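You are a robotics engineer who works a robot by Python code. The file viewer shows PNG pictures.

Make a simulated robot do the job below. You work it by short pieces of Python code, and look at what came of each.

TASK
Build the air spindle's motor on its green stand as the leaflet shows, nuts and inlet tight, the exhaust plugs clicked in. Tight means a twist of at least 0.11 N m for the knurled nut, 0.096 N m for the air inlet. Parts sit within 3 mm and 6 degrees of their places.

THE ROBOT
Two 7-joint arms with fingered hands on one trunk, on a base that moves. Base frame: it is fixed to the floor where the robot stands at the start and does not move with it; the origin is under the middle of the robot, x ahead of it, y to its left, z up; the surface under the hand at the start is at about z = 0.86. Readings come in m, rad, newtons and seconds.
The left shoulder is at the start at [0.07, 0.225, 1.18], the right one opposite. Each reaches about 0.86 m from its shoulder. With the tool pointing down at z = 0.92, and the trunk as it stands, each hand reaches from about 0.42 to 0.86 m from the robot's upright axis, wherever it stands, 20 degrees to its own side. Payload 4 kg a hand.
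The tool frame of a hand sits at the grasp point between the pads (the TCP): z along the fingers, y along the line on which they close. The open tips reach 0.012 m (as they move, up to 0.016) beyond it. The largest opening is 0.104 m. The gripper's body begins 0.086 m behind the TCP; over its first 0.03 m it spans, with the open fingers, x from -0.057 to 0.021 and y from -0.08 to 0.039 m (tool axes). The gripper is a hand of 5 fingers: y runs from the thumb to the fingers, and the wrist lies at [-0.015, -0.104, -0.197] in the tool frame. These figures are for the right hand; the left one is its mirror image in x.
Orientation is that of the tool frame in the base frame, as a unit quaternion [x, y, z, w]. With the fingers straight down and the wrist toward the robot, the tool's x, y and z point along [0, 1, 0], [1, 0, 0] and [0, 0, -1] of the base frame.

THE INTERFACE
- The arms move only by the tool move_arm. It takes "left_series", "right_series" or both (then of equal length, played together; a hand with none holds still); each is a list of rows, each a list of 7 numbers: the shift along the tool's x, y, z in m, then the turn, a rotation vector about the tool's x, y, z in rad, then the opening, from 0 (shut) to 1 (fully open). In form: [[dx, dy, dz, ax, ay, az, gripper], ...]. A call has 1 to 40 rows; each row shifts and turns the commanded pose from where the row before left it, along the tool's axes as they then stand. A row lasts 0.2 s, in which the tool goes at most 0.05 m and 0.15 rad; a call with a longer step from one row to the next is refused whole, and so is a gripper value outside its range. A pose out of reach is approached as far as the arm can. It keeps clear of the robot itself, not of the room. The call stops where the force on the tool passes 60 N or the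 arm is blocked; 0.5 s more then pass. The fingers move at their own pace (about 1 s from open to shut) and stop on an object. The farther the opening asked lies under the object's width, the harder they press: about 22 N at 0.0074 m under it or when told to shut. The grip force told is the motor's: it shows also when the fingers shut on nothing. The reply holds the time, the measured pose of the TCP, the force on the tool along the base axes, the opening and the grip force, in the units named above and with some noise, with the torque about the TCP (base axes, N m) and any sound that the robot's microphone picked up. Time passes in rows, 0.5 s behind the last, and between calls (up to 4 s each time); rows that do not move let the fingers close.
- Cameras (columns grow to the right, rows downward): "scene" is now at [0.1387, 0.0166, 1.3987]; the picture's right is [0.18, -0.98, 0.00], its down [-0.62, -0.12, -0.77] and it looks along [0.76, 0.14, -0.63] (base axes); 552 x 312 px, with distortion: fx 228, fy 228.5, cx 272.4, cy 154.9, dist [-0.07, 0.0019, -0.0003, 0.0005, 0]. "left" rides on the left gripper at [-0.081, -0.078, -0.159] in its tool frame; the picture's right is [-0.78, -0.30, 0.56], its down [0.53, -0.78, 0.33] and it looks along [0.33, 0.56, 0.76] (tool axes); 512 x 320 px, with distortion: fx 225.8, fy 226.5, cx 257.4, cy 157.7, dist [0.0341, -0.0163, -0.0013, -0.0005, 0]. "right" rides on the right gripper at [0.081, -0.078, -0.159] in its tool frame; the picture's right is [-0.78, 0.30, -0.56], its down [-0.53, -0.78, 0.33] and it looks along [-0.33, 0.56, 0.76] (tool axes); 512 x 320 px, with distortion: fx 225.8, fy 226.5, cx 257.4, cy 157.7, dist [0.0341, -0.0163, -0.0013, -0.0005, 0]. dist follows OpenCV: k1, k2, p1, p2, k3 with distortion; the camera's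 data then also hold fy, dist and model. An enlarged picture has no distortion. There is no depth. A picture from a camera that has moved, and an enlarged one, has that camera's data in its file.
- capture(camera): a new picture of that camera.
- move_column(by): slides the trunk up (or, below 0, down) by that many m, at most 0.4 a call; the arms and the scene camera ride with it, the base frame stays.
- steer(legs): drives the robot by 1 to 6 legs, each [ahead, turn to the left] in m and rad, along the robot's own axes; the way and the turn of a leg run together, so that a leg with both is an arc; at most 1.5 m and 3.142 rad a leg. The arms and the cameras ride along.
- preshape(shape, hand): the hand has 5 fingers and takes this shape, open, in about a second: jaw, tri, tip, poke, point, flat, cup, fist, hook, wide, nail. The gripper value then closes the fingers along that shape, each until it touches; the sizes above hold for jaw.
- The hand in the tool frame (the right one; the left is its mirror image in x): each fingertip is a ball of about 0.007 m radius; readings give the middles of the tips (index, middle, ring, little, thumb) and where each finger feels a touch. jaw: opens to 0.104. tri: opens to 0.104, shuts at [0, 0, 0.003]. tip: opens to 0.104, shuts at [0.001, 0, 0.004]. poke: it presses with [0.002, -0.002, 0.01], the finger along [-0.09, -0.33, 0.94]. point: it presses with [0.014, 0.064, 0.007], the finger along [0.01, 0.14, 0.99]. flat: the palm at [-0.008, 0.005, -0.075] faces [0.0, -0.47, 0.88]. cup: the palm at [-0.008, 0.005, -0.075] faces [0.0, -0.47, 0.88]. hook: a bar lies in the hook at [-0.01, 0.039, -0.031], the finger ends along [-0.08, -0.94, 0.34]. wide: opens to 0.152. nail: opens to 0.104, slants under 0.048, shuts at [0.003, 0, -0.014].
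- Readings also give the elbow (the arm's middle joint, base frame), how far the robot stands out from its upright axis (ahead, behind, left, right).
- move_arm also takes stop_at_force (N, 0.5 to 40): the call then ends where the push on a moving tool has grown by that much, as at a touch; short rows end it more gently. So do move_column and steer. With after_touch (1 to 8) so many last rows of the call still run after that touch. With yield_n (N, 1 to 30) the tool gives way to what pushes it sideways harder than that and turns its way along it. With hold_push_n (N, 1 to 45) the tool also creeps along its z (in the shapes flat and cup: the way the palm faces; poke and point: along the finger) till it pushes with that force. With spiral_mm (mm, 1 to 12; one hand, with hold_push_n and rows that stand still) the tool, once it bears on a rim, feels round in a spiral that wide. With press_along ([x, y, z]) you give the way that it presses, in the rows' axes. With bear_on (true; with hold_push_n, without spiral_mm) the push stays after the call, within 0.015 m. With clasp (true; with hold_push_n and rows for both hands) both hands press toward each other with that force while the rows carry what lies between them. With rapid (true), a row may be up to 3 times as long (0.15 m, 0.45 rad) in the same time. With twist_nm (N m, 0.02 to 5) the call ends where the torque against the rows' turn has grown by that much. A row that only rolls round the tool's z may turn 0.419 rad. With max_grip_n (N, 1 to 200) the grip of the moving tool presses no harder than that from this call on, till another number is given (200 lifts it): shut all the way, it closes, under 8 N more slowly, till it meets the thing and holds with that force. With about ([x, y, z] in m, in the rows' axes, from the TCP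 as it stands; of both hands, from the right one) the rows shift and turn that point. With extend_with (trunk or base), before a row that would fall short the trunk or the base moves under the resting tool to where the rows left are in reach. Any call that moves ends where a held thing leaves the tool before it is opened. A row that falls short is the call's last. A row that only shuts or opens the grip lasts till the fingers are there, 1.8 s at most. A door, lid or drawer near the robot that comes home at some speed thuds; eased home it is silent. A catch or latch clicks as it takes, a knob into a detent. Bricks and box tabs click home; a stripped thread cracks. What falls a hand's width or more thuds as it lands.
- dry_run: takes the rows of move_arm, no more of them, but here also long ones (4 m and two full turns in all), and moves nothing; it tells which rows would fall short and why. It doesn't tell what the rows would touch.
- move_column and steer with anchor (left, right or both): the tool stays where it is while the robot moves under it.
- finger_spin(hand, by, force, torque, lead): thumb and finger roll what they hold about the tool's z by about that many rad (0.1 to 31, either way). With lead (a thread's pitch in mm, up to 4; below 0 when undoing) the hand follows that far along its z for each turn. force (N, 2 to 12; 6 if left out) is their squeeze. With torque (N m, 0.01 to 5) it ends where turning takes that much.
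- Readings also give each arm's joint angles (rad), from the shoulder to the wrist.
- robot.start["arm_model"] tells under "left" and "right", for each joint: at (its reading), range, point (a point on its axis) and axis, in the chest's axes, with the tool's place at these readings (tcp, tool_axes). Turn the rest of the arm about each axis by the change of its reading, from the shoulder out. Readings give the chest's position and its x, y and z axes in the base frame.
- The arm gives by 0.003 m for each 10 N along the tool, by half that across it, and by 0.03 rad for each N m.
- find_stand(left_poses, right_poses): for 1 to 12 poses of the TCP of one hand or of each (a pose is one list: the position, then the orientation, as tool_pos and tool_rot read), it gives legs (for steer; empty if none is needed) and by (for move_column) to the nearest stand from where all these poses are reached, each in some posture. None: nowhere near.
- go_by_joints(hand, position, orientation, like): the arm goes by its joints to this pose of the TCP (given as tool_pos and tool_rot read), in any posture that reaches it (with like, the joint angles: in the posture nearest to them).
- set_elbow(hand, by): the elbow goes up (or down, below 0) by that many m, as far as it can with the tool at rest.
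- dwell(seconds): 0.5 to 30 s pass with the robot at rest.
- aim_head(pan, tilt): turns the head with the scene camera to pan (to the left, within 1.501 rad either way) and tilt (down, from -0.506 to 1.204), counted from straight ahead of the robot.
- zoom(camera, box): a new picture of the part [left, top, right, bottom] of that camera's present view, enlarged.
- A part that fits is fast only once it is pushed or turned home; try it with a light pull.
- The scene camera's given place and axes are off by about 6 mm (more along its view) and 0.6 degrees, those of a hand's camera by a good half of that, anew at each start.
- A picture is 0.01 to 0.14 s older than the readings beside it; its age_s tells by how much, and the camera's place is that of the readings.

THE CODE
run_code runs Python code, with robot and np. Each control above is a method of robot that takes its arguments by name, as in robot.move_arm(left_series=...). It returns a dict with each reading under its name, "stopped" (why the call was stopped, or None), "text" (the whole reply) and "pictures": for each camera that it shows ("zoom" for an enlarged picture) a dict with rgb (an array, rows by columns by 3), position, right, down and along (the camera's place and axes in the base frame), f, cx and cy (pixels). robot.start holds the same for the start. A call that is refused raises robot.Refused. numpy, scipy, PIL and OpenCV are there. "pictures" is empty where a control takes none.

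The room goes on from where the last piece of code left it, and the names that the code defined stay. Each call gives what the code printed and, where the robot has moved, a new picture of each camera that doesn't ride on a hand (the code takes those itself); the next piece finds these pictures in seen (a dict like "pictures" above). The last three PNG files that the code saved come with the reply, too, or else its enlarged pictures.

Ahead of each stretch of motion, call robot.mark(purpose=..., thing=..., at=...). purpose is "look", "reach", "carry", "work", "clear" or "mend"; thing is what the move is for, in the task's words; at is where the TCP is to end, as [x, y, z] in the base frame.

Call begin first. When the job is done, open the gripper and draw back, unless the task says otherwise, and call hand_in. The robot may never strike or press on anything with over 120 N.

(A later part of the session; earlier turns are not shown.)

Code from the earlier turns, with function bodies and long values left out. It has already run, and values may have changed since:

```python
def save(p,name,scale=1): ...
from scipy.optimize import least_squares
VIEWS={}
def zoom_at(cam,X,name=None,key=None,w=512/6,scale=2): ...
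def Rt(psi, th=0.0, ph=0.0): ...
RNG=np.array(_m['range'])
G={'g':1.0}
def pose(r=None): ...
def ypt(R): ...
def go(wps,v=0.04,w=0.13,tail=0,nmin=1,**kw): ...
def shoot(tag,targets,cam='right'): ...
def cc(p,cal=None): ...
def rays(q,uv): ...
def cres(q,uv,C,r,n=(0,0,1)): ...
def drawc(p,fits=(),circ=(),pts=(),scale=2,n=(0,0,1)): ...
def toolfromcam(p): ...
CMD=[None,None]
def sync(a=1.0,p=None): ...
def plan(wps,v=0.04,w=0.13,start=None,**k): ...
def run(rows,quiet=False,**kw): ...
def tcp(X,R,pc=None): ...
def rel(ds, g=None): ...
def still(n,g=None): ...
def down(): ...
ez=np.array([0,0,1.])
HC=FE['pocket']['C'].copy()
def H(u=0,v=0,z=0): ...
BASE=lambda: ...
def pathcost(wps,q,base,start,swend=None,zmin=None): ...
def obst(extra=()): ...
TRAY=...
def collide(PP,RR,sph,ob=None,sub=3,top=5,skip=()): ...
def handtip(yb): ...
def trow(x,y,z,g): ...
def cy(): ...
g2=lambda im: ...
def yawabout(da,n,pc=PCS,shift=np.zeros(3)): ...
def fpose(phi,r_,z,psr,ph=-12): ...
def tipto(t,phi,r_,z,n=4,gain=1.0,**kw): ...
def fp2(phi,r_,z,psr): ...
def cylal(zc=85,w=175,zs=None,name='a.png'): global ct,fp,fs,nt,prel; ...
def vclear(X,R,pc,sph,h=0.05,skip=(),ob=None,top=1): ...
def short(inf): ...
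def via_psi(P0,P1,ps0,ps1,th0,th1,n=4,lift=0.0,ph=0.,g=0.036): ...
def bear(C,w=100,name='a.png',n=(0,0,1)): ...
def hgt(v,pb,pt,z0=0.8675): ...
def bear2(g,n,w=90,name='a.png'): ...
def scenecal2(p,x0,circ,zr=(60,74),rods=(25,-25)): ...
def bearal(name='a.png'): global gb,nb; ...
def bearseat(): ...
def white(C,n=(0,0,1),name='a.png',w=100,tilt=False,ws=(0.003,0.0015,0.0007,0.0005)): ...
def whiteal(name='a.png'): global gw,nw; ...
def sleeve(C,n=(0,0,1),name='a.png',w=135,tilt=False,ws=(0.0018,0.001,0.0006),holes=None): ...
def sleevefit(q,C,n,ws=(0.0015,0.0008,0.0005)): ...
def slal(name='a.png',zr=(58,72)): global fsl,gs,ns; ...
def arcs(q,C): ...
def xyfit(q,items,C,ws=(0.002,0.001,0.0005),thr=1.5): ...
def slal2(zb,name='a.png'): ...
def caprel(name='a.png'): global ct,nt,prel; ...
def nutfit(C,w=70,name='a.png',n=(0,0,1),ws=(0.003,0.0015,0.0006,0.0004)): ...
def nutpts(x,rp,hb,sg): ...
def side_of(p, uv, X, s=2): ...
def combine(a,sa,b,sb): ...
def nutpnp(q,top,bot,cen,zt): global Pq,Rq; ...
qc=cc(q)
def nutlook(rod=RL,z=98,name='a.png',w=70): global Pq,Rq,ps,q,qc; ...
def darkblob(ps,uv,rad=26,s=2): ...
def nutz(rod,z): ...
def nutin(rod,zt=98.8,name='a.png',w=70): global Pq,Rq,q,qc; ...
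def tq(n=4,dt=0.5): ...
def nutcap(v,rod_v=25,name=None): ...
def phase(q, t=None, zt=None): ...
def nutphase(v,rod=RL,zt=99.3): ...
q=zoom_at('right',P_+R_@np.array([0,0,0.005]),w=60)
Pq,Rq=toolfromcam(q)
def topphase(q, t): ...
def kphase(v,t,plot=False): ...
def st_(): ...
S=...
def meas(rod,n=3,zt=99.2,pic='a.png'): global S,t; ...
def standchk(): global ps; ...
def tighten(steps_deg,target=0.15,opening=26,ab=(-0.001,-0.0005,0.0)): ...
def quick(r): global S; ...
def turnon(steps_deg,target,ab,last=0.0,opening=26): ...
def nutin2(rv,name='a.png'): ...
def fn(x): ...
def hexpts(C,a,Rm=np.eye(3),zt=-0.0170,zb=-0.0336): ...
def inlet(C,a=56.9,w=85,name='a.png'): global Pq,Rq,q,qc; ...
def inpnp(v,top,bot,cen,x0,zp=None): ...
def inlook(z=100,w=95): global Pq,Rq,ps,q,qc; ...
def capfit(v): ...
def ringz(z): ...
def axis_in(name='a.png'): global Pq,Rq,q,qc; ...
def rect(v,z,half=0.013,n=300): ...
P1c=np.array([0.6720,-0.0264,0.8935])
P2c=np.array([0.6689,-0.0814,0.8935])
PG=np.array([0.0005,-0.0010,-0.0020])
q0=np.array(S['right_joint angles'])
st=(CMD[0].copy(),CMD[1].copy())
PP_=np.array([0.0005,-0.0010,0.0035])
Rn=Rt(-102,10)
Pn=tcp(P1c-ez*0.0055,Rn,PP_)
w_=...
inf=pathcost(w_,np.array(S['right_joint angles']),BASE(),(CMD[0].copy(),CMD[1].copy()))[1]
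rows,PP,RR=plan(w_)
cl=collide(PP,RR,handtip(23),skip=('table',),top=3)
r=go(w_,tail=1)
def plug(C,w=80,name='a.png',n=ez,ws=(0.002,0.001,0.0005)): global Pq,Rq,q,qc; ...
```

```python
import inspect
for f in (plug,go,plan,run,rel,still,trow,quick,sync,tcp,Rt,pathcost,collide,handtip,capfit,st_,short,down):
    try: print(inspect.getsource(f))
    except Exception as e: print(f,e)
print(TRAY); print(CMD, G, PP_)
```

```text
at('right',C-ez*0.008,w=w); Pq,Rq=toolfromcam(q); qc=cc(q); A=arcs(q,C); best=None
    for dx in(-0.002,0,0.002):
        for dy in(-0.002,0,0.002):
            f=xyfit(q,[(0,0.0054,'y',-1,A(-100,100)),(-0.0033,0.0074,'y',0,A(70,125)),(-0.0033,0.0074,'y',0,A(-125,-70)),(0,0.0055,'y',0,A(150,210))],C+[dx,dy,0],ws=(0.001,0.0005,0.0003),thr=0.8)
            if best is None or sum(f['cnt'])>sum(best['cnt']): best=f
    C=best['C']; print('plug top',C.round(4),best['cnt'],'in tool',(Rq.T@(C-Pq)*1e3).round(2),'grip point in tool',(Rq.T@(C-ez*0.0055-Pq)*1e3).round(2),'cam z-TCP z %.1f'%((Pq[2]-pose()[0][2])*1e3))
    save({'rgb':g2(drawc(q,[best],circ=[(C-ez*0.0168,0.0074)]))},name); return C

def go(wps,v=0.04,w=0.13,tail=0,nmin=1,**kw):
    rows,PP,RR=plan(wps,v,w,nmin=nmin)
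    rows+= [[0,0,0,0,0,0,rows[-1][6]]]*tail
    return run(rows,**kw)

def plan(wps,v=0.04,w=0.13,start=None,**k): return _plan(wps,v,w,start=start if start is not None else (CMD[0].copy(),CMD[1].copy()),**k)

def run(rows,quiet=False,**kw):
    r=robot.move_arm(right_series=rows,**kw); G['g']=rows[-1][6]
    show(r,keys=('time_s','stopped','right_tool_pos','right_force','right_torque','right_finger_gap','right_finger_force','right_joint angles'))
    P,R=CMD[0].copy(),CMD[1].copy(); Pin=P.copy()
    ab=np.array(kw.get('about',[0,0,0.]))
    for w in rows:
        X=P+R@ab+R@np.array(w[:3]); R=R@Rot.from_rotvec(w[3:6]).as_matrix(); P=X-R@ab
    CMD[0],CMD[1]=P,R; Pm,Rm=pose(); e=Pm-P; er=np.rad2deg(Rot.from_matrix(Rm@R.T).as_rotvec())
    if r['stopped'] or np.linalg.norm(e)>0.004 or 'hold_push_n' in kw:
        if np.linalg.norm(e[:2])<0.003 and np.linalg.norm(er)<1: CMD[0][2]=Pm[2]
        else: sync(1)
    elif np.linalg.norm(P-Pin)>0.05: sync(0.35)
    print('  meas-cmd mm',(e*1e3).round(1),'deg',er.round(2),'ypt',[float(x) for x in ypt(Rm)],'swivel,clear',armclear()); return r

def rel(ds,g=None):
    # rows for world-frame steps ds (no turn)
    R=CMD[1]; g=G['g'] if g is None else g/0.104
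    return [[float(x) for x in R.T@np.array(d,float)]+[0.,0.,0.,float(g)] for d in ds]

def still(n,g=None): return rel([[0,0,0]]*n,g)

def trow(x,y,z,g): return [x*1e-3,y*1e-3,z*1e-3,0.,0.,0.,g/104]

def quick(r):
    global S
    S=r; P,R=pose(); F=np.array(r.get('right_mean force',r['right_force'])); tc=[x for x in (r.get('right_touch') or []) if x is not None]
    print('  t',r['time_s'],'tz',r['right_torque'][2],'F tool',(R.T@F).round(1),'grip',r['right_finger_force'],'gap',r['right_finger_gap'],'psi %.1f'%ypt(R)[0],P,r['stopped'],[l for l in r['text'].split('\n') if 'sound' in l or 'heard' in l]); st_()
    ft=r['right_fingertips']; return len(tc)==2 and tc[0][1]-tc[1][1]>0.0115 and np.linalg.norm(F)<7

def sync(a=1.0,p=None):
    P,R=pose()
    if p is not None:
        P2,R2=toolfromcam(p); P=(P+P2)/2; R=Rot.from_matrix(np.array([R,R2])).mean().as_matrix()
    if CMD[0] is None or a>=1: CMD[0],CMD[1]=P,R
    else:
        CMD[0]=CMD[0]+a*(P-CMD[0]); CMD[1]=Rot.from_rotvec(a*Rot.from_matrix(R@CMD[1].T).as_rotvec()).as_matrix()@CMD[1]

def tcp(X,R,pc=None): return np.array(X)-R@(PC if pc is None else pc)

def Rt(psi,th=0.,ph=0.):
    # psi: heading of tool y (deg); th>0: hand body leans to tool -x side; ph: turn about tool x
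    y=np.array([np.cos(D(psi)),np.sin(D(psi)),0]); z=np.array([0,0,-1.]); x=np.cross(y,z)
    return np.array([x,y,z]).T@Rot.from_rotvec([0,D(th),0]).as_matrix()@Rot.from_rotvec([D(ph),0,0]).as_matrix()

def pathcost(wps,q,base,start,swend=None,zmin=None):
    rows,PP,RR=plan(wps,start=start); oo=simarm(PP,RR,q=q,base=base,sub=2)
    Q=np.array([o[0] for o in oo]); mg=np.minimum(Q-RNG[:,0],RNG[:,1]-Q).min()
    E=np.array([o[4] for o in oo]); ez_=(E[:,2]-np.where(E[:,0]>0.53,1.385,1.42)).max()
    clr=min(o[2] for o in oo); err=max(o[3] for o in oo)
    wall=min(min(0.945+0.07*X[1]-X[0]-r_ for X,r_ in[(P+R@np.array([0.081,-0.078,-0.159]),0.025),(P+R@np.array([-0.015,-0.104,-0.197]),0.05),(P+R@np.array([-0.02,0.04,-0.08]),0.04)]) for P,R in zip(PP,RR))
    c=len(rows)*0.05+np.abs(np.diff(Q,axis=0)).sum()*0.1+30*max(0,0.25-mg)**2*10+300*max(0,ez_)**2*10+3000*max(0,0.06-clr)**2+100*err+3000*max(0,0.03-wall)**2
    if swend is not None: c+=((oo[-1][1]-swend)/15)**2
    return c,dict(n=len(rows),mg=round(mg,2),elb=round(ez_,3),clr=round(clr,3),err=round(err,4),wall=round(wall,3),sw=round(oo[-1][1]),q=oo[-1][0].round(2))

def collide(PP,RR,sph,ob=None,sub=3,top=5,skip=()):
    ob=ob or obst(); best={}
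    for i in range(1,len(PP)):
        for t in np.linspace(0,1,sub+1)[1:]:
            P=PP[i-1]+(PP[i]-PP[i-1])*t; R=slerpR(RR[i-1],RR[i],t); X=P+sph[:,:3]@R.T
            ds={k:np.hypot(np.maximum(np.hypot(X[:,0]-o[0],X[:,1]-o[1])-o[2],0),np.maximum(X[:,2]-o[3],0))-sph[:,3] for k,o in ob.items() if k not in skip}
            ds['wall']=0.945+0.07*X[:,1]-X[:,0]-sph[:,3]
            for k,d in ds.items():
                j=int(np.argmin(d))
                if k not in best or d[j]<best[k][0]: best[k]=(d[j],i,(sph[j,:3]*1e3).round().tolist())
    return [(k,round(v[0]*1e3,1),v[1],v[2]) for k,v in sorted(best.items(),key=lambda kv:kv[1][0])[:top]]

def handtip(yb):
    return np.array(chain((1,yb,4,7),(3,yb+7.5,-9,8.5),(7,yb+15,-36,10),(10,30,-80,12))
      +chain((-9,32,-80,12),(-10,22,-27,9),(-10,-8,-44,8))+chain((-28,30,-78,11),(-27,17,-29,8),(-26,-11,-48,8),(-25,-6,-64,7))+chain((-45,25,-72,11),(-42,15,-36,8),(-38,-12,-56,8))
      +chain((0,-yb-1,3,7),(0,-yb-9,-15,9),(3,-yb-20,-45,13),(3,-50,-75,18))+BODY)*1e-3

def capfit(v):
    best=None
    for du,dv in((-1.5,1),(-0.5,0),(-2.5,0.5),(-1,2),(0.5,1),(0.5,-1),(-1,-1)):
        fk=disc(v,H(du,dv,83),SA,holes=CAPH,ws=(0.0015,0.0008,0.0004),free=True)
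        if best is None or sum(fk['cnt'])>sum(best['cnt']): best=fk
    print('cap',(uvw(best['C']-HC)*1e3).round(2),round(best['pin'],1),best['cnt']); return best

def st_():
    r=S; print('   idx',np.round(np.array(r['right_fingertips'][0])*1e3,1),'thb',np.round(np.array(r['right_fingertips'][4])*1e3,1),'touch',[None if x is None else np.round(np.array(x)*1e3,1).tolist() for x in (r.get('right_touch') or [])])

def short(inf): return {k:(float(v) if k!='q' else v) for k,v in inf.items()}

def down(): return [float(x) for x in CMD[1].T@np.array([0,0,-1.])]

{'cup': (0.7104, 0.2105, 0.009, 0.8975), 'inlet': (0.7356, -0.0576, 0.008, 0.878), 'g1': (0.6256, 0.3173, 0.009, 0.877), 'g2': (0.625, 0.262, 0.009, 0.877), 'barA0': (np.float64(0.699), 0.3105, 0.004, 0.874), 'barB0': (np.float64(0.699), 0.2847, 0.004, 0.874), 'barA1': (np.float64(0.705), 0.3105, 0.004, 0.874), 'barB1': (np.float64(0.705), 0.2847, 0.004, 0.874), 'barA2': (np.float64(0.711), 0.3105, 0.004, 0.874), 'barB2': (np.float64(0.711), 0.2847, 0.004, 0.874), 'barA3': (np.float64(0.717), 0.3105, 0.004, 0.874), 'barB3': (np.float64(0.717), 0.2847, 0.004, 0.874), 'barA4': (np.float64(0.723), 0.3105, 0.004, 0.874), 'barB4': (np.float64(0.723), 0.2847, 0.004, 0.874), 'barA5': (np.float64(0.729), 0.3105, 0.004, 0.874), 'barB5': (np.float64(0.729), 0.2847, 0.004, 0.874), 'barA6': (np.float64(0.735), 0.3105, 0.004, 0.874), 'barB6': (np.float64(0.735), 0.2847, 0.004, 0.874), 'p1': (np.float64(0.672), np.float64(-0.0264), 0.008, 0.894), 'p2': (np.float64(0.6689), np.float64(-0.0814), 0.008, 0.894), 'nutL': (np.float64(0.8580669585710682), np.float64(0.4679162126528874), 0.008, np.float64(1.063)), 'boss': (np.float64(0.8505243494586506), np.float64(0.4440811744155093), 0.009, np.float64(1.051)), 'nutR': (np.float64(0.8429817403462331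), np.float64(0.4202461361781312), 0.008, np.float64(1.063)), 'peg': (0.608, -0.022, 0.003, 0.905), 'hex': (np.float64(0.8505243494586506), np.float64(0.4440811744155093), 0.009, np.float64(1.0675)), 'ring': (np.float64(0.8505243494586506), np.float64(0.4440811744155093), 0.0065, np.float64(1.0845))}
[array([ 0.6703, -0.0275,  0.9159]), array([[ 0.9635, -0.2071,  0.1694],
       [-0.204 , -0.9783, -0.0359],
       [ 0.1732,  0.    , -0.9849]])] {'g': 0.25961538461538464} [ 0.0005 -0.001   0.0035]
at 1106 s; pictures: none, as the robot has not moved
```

```python
C=plug(np.array([0.6716,-0.0279,0.8935]))
print(pose()[0],ypt(pose()[1]))
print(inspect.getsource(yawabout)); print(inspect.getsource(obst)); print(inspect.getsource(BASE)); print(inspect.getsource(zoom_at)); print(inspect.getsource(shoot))
pp=shoot('right') if 'shoot' in globals() else None
```

```text
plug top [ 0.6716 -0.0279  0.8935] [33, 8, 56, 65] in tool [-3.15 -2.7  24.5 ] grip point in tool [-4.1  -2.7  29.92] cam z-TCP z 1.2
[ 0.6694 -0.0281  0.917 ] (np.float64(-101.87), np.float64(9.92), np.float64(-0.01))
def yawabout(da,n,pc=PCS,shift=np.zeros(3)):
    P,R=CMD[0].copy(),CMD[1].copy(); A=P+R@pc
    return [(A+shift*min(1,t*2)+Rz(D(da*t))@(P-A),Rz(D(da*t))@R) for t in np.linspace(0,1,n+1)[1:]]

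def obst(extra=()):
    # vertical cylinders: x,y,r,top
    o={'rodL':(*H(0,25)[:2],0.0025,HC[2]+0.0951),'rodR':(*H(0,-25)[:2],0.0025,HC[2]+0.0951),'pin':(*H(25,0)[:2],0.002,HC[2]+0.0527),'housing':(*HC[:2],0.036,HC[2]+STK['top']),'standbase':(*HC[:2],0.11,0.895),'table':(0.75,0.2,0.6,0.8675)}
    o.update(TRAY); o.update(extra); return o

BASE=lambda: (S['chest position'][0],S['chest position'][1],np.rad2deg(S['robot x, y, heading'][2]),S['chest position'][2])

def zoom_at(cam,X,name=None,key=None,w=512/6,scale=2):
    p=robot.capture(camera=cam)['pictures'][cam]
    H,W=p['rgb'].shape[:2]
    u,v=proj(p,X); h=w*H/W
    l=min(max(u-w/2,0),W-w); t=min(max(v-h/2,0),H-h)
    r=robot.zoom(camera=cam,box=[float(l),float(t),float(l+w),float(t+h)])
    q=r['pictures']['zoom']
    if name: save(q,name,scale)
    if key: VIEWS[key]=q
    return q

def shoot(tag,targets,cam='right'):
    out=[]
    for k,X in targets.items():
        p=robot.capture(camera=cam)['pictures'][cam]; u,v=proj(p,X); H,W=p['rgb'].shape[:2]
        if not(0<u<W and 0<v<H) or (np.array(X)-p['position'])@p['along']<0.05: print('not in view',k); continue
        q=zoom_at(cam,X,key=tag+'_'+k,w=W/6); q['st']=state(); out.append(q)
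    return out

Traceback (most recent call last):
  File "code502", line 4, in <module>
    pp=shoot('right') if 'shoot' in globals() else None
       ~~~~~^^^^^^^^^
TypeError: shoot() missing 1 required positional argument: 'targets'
at 1106 s; pictures: a.png
```

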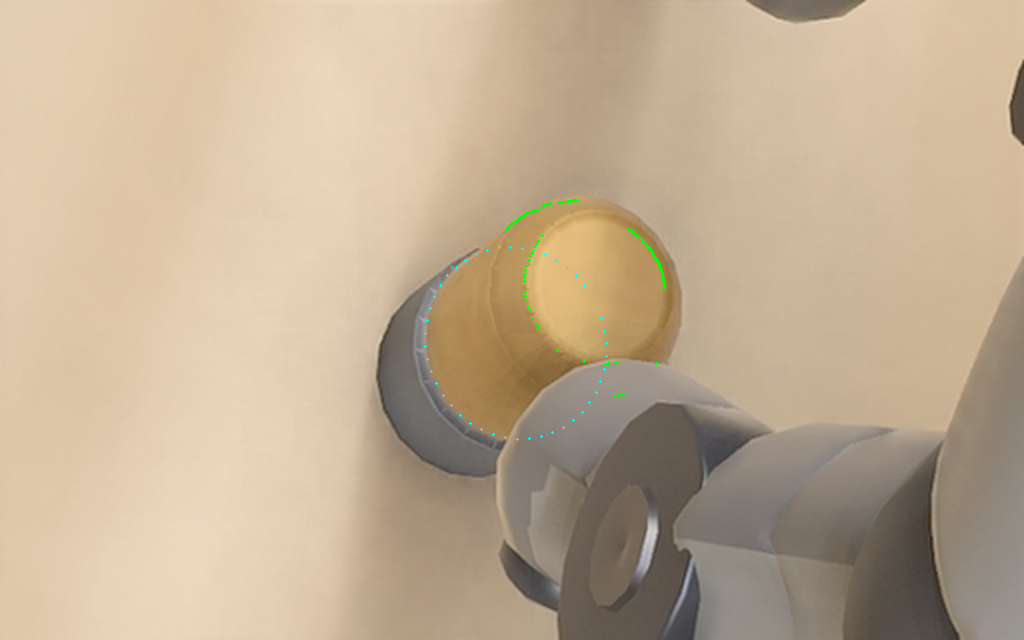

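```python
d=Rq@(Rq.T@(C-ez*0.0055-Pq)-PP_); d[2]+= (Pq[2]-pose()[0][2])*0.5
print(d*1e3)
robot.mark(purpose='reach',thing='exhaust plug',at=[float(x) for x in CMD[0]+d])
r=run(rel([[d[0]*0.6,d[1]*0.6,d[2]*0.35],[d[0]*0.4,d[1]*0.4,d[2]*0.35],[0,0,d[2]*0.3]]),stop_at_force=3); quick(r)
C=plug(C)
```

```text
[  0.3787   1.6394 -26.2291]
time_s 1107.7 | stopped None | right_tool_pos [0.6712, -0.0258, 0.8907] | right_force [-0.6, 0.3, -0.5] | right_torque [-0.03, 0.01, 0.01] | right_finger_gap 0.0265 | right_finger_force 0.0 | right_joint angles [0.7, 1.669, -1.834, 1.478, -1.979, 0.942, -0.246] | 
  >> right joints allow a turn about the tool's z of: [4.887, -0.698]
  >> stops so far: 1
  meas-cmd mm [0.6 0.  1. ] deg [ 0.   -0.06 -0.03] ypt [-101.98, 10.03, 0.01] swivel,clear (59.9, 0.052)
  t 1107.7 tz 0.01 F tool [-0.7 -0.2  0.4] grip 0.0 gap 0.0265 psi -102.0 [ 0.6712 -0.0258  0.8907] None []
   idx [-0.6 20.6  3.9] thb [ -0.1 -22.2   3.1] touch []
plug top [ 0.6726 -0.0267  0.8935] [28, 7, 32, 66] in tool [ 1.52 -0.27 -3.54] grip point in tool [ 0.57 -0.27  1.87] cam z-TCP z -1.0
at 1108 s; pictures: scene, a.png
```

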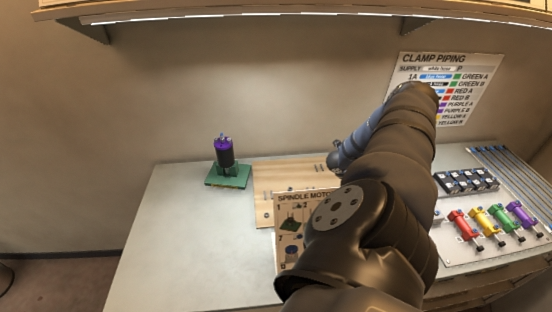

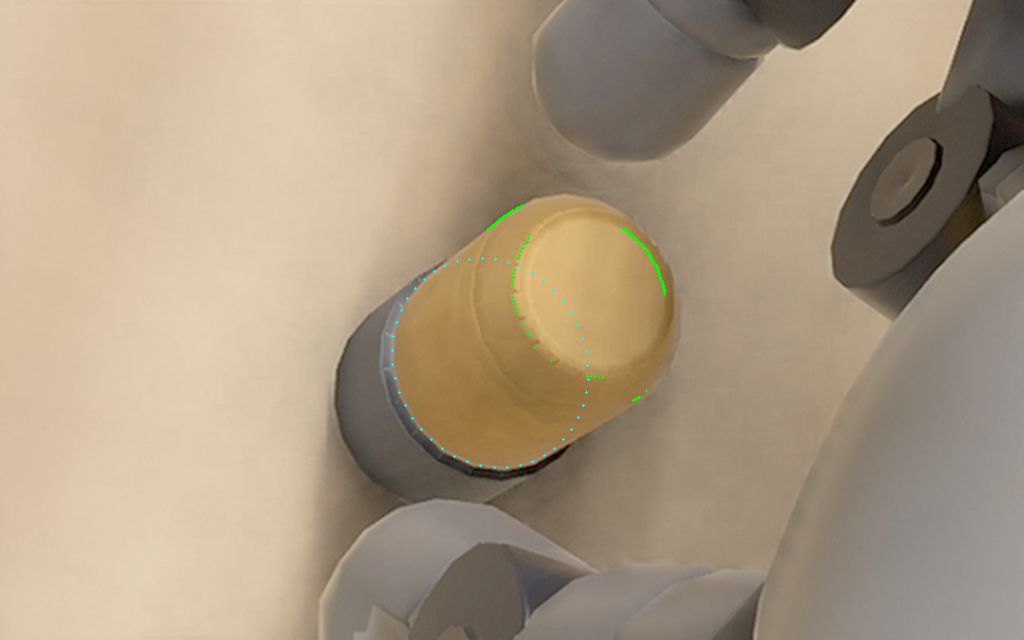

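```python
r=run(still(2,0),max_grip_n=7); quick(r)
C=plug(C)
```

```text
time_s 1109.4 | stopped None | right_tool_pos [0.6711, -0.0259, 0.8906] | right_force [0.6, 0.4, -0.8] | right_torque [0.0, 0.03, -0.02] | right_finger_gap 0.011 | right_finger_force 6.8 | right_joint angles [0.7, 1.669, -1.834, 1.477, -1.979, 0.942, -0.246] | 
  >> right_mean force: [-0.14, 0.13, 0.11]
  >> right_touch: [[0.001, 0.006, 0.0043], -, -, -, [-0.0007, -0.0085, 0.0028]]
  >> right joints allow a turn about the tool's z of: [4.887, -0.698]
  >> stops so far: 1
  meas-cmd mm [ 0.5 -0.1  0.9] deg [0.01 0.05 0.09] ypt [-101.87, 9.92, -0.01] swivel,clear (59.9, 0.052)
  t 1109.4 tz -0.02 F tool [-0.1 -0.1 -0.1] grip 6.8 gap 0.011 psi -101.9 [ 0.6711 -0.0259  0.8906] None []
   idx [ 1.5 11.8  4.1] thb [ -0.3 -14.9   3.6] touch [[1.0, 6.0, 4.3], None, None, None, [-0.7, -8.5, 2.8]]
plug top [ 0.6714 -0.0282  0.8935] [26, 55, 0, 68] in tool [ 0.76  1.3  -3.84] grip point in tool [-0.19  1.31  1.58] cam z-TCP z -1.0
at 1109 s; pictures: scene, a.png
```

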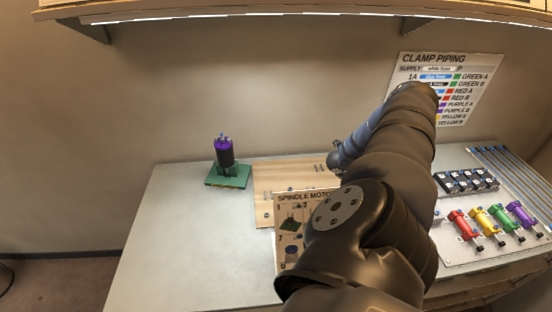

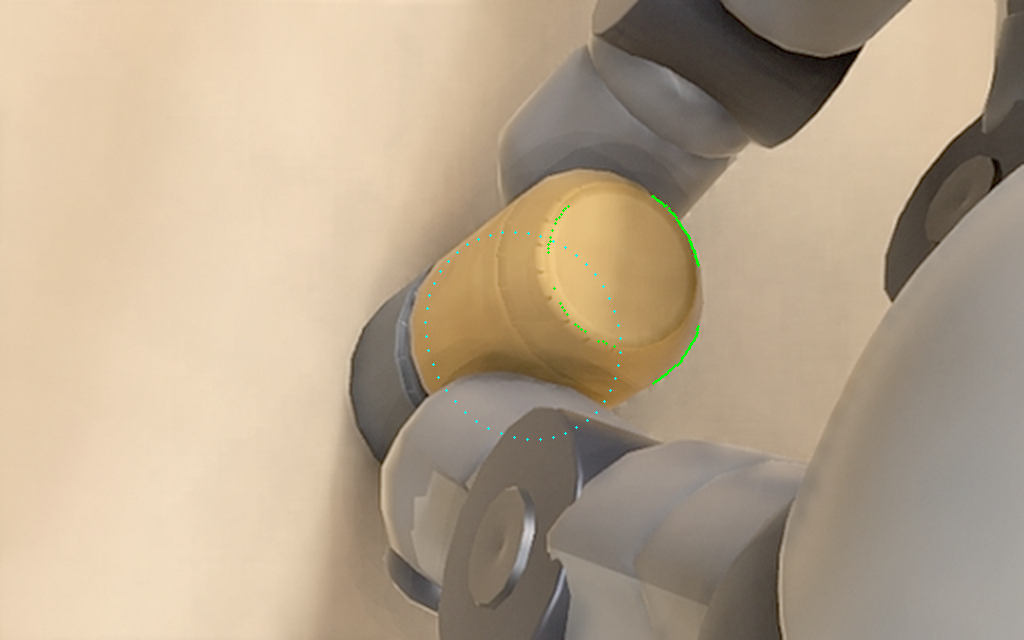

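```python
robot.mark(purpose='carry',thing='exhaust plug',at=[float(x) for x in H(22,0,98)])
r=run(rel([[0,0,0.005],[0,0,0.008],[0,0,0.012]])); quick(r)
P,R=pose()
q=zoom_at('right',P+R@np.array([0,0,0.008]),w=85); Pq,Rq=toolfromcam(q); save({'rgb':g2(q['rgb'])},'a.png')
```

```text
time_s 1110.5 | stopped None | right_tool_pos [0.6707, -0.0251, 0.9167] | right_force [0.0, 0.4, -0.6] | right_torque [0.0, -0.01, 0.0] | right_finger_gap 0.011 | right_finger_force 7.3 | right_joint angles [0.71, 1.742, -1.791, 1.545, -1.984, 0.991, -0.276] | 
  >> right_touch: [[0.0004, 0.006, 0.0036], -, -, -, [0.0001, -0.0084, 0.0034]]
  >> right joints allow a turn about the tool's z of: [4.887, -0.698]
  >> stops so far: 1
  meas-cmd mm [0.1 0.7 2. ] deg [-0.01 -0.06  0.09] ypt [-101.87, 10.03, 0.0] swivel,clear (57.0, 0.059)
  t 1110.5 tz 0.0 F tool [-0.2 -0.4  0.6] grip 7.3 gap 0.011 psi -101.9 [ 0.6707 -0.0251  0.9167] None []
   idx [ 1.5 11.8  4.1] thb [ -0.3 -14.9   3.6] touch [[0.4, 6.0, 3.6], None, None, None, [0.1, -8.4, 3.4]]
at 1111 s; pictures: scene, a.png
```

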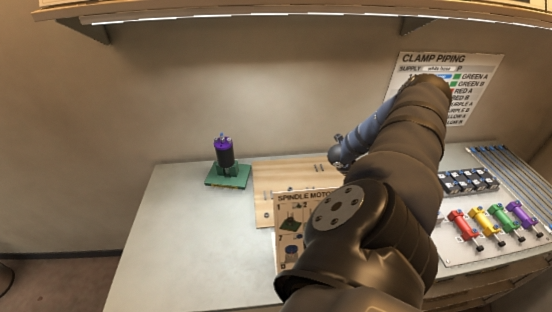

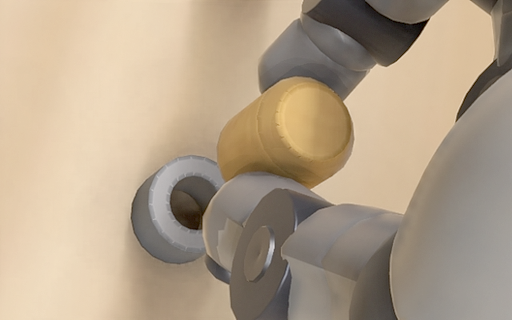

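```python
P,R=pose()
q=zoom_at('right',P+R@np.array([0,-0.001,0.006]),w=50); Pq,Rq=toolfromcam(q)
save({'rgb':g2(q['rgb'])},'a.png',2)
def plugcirc(T,n): return [(T,0.0053,n),(T-n*0.0033,0.0074,n),(T-n*0.0168,0.0074,n),(T-n*0.0248,0.004,n)]
Gp=Pq+Rq@np.array([0.0003,-0.0012,0.0035]); 
save({'rgb':g2(drawc(q,[],circ=plugcirc(Gp+ez*0.0065,ez)))},'b.png')
```

```text
at 1111 s; pictures: a.png, b.png
```

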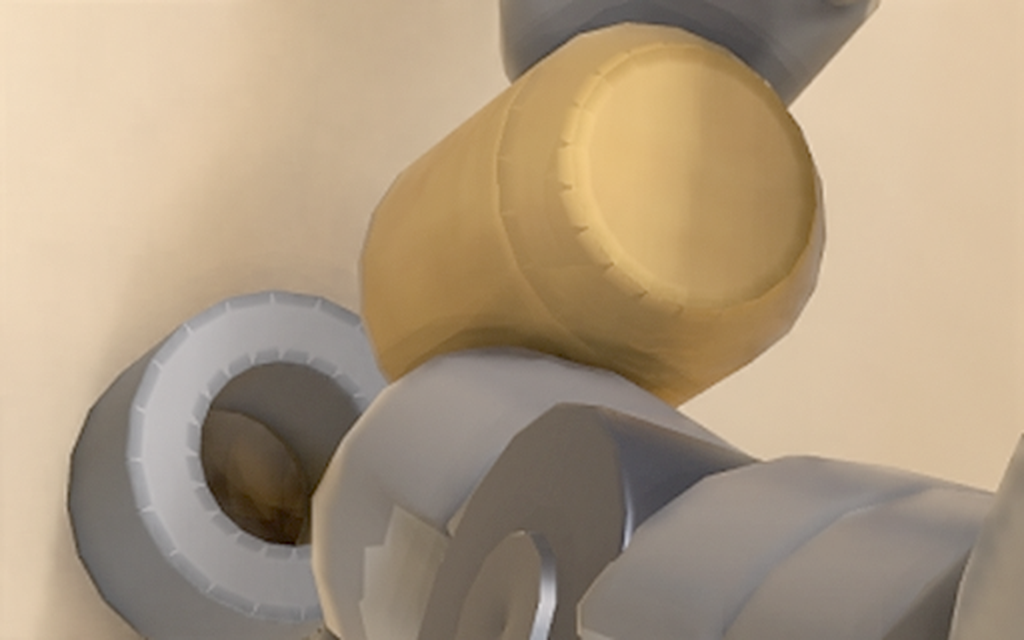

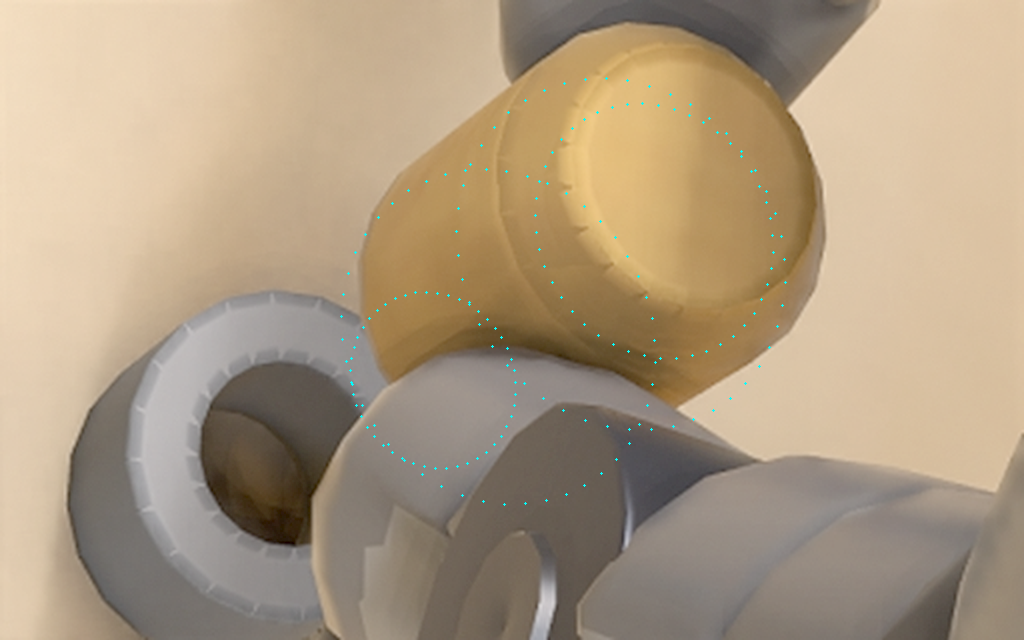

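```python
def plugfit(q,top,sh,bot,sil,prior=0.0007,x0=None):
    qq=cc(q); Pq,Rq=toolfromcam(q); f=lambda a:(np.array(a,float)+.5)/2-.5
    top,sh,bot,sil=[f(a) if len(a) else np.zeros((0,2)) for a in(top,sh,bot,sil)]
    def un(x):
        n=Rq@np.array([x[3],x[4],-1.]); n/=np.linalg.norm(n); return Pq+Rq@x[:3],n
    def res(x):
        T,n=un(x); o=[cres(qq,top,T-n*0.0003,x[5],n),cres(qq,sh,T-n*0.0033,0.0074,n),cres(qq,bot,T-n*0.0165,0.0073,n)]
        oo,d=rays(qq,sil); c=np.cross(d,n); c/=np.linalg.norm(c,axis=1)[:,None]
        o.append((np.abs(c@(T-oo))-0.0074)*qq['f']/0.19)
        Tt=Rq.T@(T-Pq); nt=Rq.T@n; g=Tt+nt*(0.0035-Tt[2])/nt[2]
        o.append((g[:2]-[0.0003,-0.0012])/prior); o.append([(x[5]-0.0055)/0.0003])
        return np.concatenate(o)
    s=least_squares(res,[0.001,0,-0.004,0.17,0,0.0055],x_scale=[1e-3]*3+[0.05]*2+[1e-3],loss='soft_l1')
    T,n=un(s.x); Tt=Rq.T@(T-Pq); nt=Rq.T@n
    print('top in tool',(Tt*1e3).round(2),'axis in tool',nt.round(3),'grip',((Tt+nt*(0.0035-Tt[2])/nt[2])*1e3).round(2),'rt %.2f'%(s.x[5]*1e3),'rms %.2f'%np.sqrt(np.mean(s.fun**2)),'world tilt',np.rad2deg(n[:2]).round(1))
    save({'rgb':g2(drawc(q,[],circ=plugcirc(T,n)))},'b.png'); return Tt,nt
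Tt,nt=plugfit(q,[(560,150),(565,190),(580,232),(605,272),(640,303),(678,316),(600,75),(575,105),(665,41),(720,50),(750,300)],
 [(515,90),(500,130),(497,165),(502,215),(520,270),(550,315),(630,22),(570,38),(825,235),(795,325)],[(372,215),(361,260),(365,320),(385,378)],[(400,175),(450,134),(500,94),(780,338),(730,371),(685,401)])
```

```text
top in tool [ 2.55 -0.26 -6.99] axis in tool [ 0.132  0.069 -0.989] grip [ 1.16 -1.    3.5 ] rt 5.87 rms 2.00 world tilt [-3.2 -3.5]
at 1111 s; pictures: b.png
```

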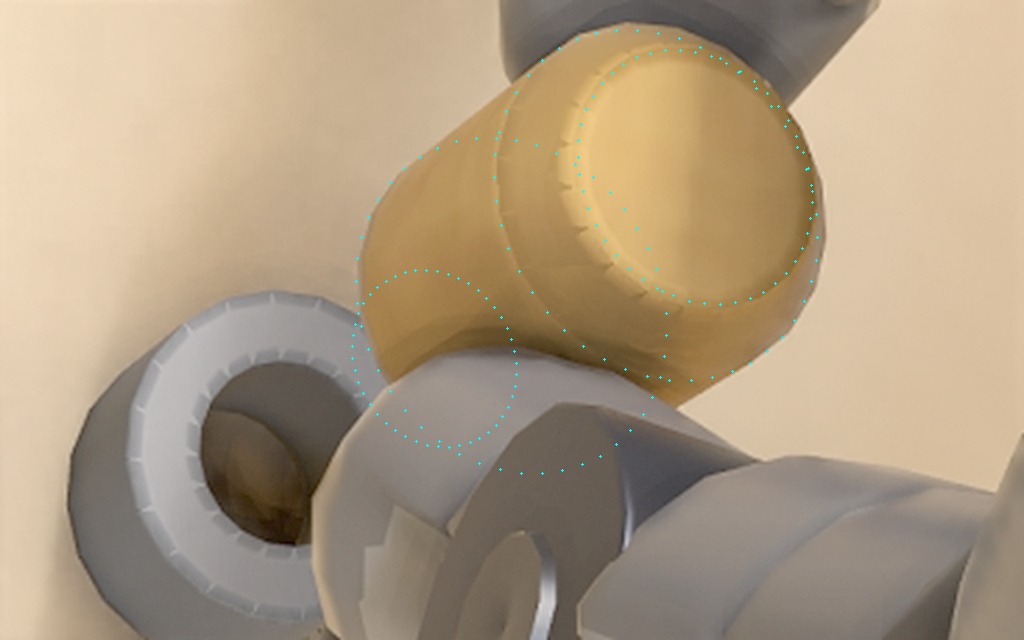

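```python
qq=cc(q); f=lambda a:(np.array(a,float)+.5)/2-.5
tp=f([(270,291),(320,298),(225,298),(187,323),(155,357),(135,400),(128,455),(137,510),(165,562),(205,600),(255,622)]); bt=f([(92,405),(75,445),(68,505),(78,560),(105,610),(135,638)])
ho=f([(280,362),(230,378),(205,415),(203,460),(222,510),(255,540),(295,545),(330,378),(360,412)])
s=least_squares(lambda x:np.r_[cres(qq,tp,[x[0],x[1],x[2]-0.0003],x[3]),cres(qq,bt,[x[0],x[1],0.8675+(Pq[2]-pose()[0][2])],x[3]),cres(qq,ho,[x[0],x[1],x[2]-0.0003],x[4])],[0.672,-0.027,0.877,0.0075,0.004],x_scale=1e-3)
print(s.x.round(4),np.abs(s.fun).max(),Pq[2]-pose()[0][2])
qh=q
q2=zoom_at('right',[0.6689,-0.0814,0.885],w=85); save({'rgb':g2(drawc(q2,[],circ=plugcirc(np.array([0.6689,-0.0814,0.8935]),ez)+[([0.6689,-0.0814,0.8675],0.0075)]))},'a.png')
ps=zoom_at('scene',pose()[0],w=92); save(ps,'b.png',2)
print([k for k in VIEWS if 'p1' in k or 'p2' in k or 'plug' in k])
```

```text
[ 0.6731 -0.0259  0.8771  0.0081  0.0045] 1.9802358514551865 -0.0005954521379624156
['1_p1', '12_p1', '16_p1', '17_p1', '17_p2', '36_p1', '36_p2', '40_p2', '41_p1', '41_p2', '42_p2']
at 1111 s; pictures: a.png, b.png
```

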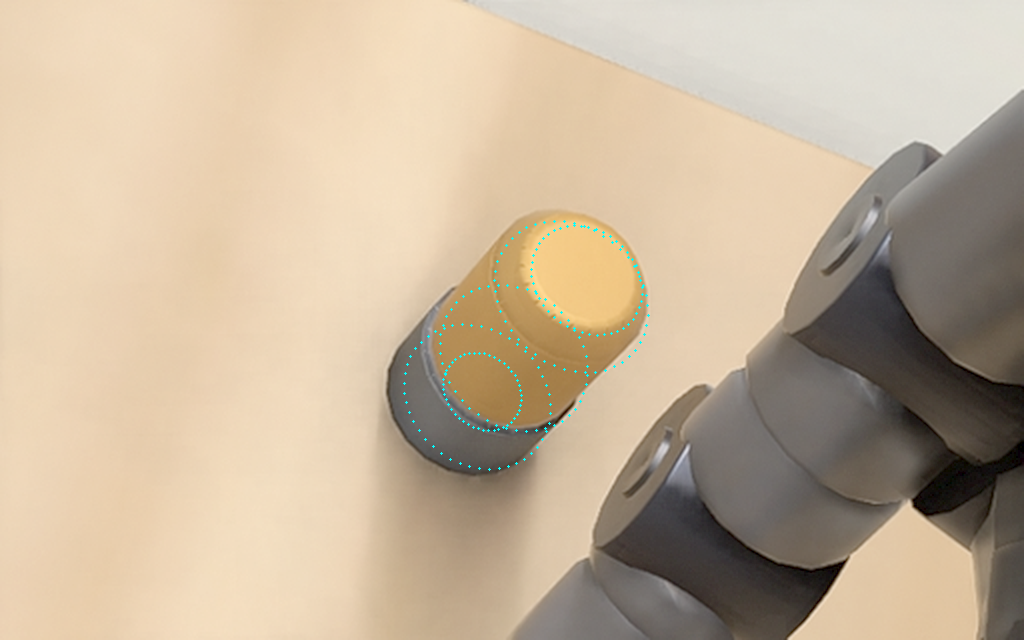

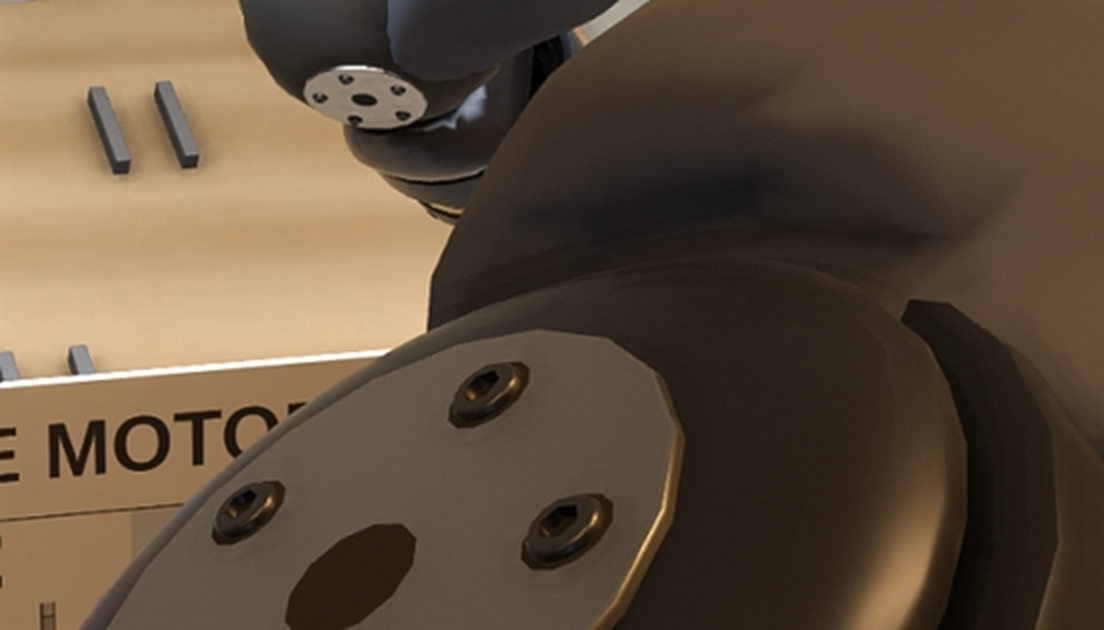

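```python
TRAY['p1']=(0.6725,-0.0265,0.0085,0.878)
def Rlev(psi,nt):
    s=least_squares(lambda x:(Rt(psi,x[0],x[1])@nt)[:2],[10,0]); return Rt(psi,*s.x),s.x
Rg,a=Rlev(-88,nt); print(a)
Tt=np.array([0.0016,0.0005,-0.005]); TIP=Tt-nt*0.0248; print(TIP*1e3)
sphp=np.vstack([handtip(13.3),[[*(Tt-nt*0.005),0.0075],[*(Tt-nt*0.012),0.0075],[*(Tt-nt*0.021),0.004]]])
P0,R0=CMD[0].copy(),CMD[1].copy()
Pend=tcp(H(22,0,90),Rg,TIP)
for name,wps in {
 'a':[(P0+[0.005,0.02,0.05],Rt(-98,10)),(np.array([0.76,0.20,1.08]),Rt(-80,9)),(tcp(H(24,-50,132),Rlev(-78,nt)[0],TIP),Rlev(-78,nt)[0]),(tcp(H(25,0,122),Rlev(-84,nt)[0],TIP),Rlev(-84,nt)[0]),(Pend,Rg)],
 'b':[(P0+[0.005,0.02,0.05],Rt(-98,10)),(np.array([0.76,0.20,1.06]),Rt(-85,9)),(tcp(H(30,-50,118),Rlev(-82,nt)[0],TIP),Rlev(-82,nt)[0]),(tcp(H(25,0,112),Rlev(-86,nt)[0],TIP),Rlev(-86,nt)[0]),(Pend,Rg)]}.items():
    c,inf=pathcost(wps,np.array(S['right_joint angles']),BASE(),(P0,R0)); print(name,round(c,2),short(inf))
    rows,PP,RR=plan(wps); print(collide(PP,RR,sphp,top=6))
```

```text
[ 7.5569 -4.0143]
[-1.6614 -1.2211 19.5243]
Traceback (most recent call last):
  File "code509", line 12, in <module>
    c,inf=pathcost(wps,np.array(S['right_joint angles']),BASE(),(P0,R0)); print(name,round(c,2),short(inf))
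          ~~~~~~~~^^^^^^^^^^^^^^^^^^^^^^^^^^^^^^^^^^^^^^^^^^^^^^^^^^^^^^
  File "code132", line 3, in pathcost
    rows,PP,RR=plan(wps,start=start); oo=simarm(PP,RR,q=q,base=base,sub=2)
               ~~~~^^^^^^^^^^^^^^^^^
  File "code27", line 12, in plan
    def plan(wps,v=0.04,w=0.13,start=None,**k): return _plan(wps,v,w,start=start if start is not None else (CMD[0].copy(),CMD[1].copy()),**k)
                                                       ~~~~~^^^^^^^^^^^^^^^^^^^^^^^^^^^^^^^^^^^^^^^^^^^^^^^^^^^^^^^^^^^^^^^^^^^^^^^^^^^^^^^^^
  File "code91", line 5, in _plan
    for P,R,g in wps:
        ^^^^^
ValueError: not enough values to unpack (expected 3, got 2)
at 1111 s; pictures: none, as the robot has not moved
```

```python
Lv=lambda psi:Rlev(psi,nt)[0]
WP={
 'a':[(P0+[0.005,0.02,0.05],Rt(-98,10),0),(np.array([0.76,0.20,1.08]),Rt(-80,9),0),(tcp(H(24,-50,132),Lv(-78),TIP),Lv(-78),0),(tcp(H(25,0,122),Lv(-84),TIP),Lv(-84),0),(Pend,Rg,0)],
 'b':[(P0+[0.005,0.02,0.05],Rt(-98,10),0),(np.array([0.76,0.20,1.06]),Rt(-85,9),0),(tcp(H(30,-50,118),Lv(-82),TIP),Lv(-82),0),(tcp(H(25,0,112),Lv(-86),TIP),Lv(-86),0),(Pend,Rg,0)]}
for name,wps in WP.items():
    c,inf=pathcost(wps,np.array(S['right_joint angles']),BASE(),(P0,R0)); print(name,round(c,2),short(inf))
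    rows,PP,RR=plan(wps); print(collide(PP,RR,sphp,top=6))
```

```text
a 16.58 {'n': 17.0, 'mg': 0.03, 'elb': -0.008, 'clr': 0.066, 'err': 0.0015, 'wall': 0.029, 'sw': 158.0, 'q': array([ 1.39,  0.46, -1.19,  0.12, -2.57,  1.7 , -1.03])}
[('hex', np.float64(5.5), 17, [0.0, -0.0, 7.0]), ('housing', np.float64(6.8), 17, [-1.0, -1.0, 16.0]), ('nutL', np.float64(7.2), 17, [0.0, -14.0, 3.0]), ('ring', np.float64(7.8), 17, [0.0, -16.0, -2.0]), ('boss', np.float64(10.7), 17, [-1.0, -1.0, 16.0]), ('rodL', np.float64(13.9), 17, [0.0, -14.0, 3.0])]
b 13.07 {'n': 16.0, 'mg': 0.06, 'elb': -0.012, 'clr': 0.066, 'err': 0.0015, 'wall': 0.029, 'sw': 164.0, 'q': array([ 1.4 ,  0.45, -1.24,  0.12, -2.52,  1.7 , -1.03])}
[('hex', np.float64(5.5), 16, [0.0, -0.0, 7.0]), ('housing', np.float64(6.8), 16, [-1.0, -1.0, 16.0]), ('nutL', np.float64(7.2), 16, [0.0, -14.0, 3.0]), ('ring', np.float64(7.8), 16, [0.0, -16.0, -2.0]), ('boss', np.float64(10.7), 16, [-1.0, -1.0, 16.0]), ('rodL', np.float64(13.9), 16, [0.0, -14.0, 3.0])]
at 1111 s; pictures: none, as the robot has not moved
```

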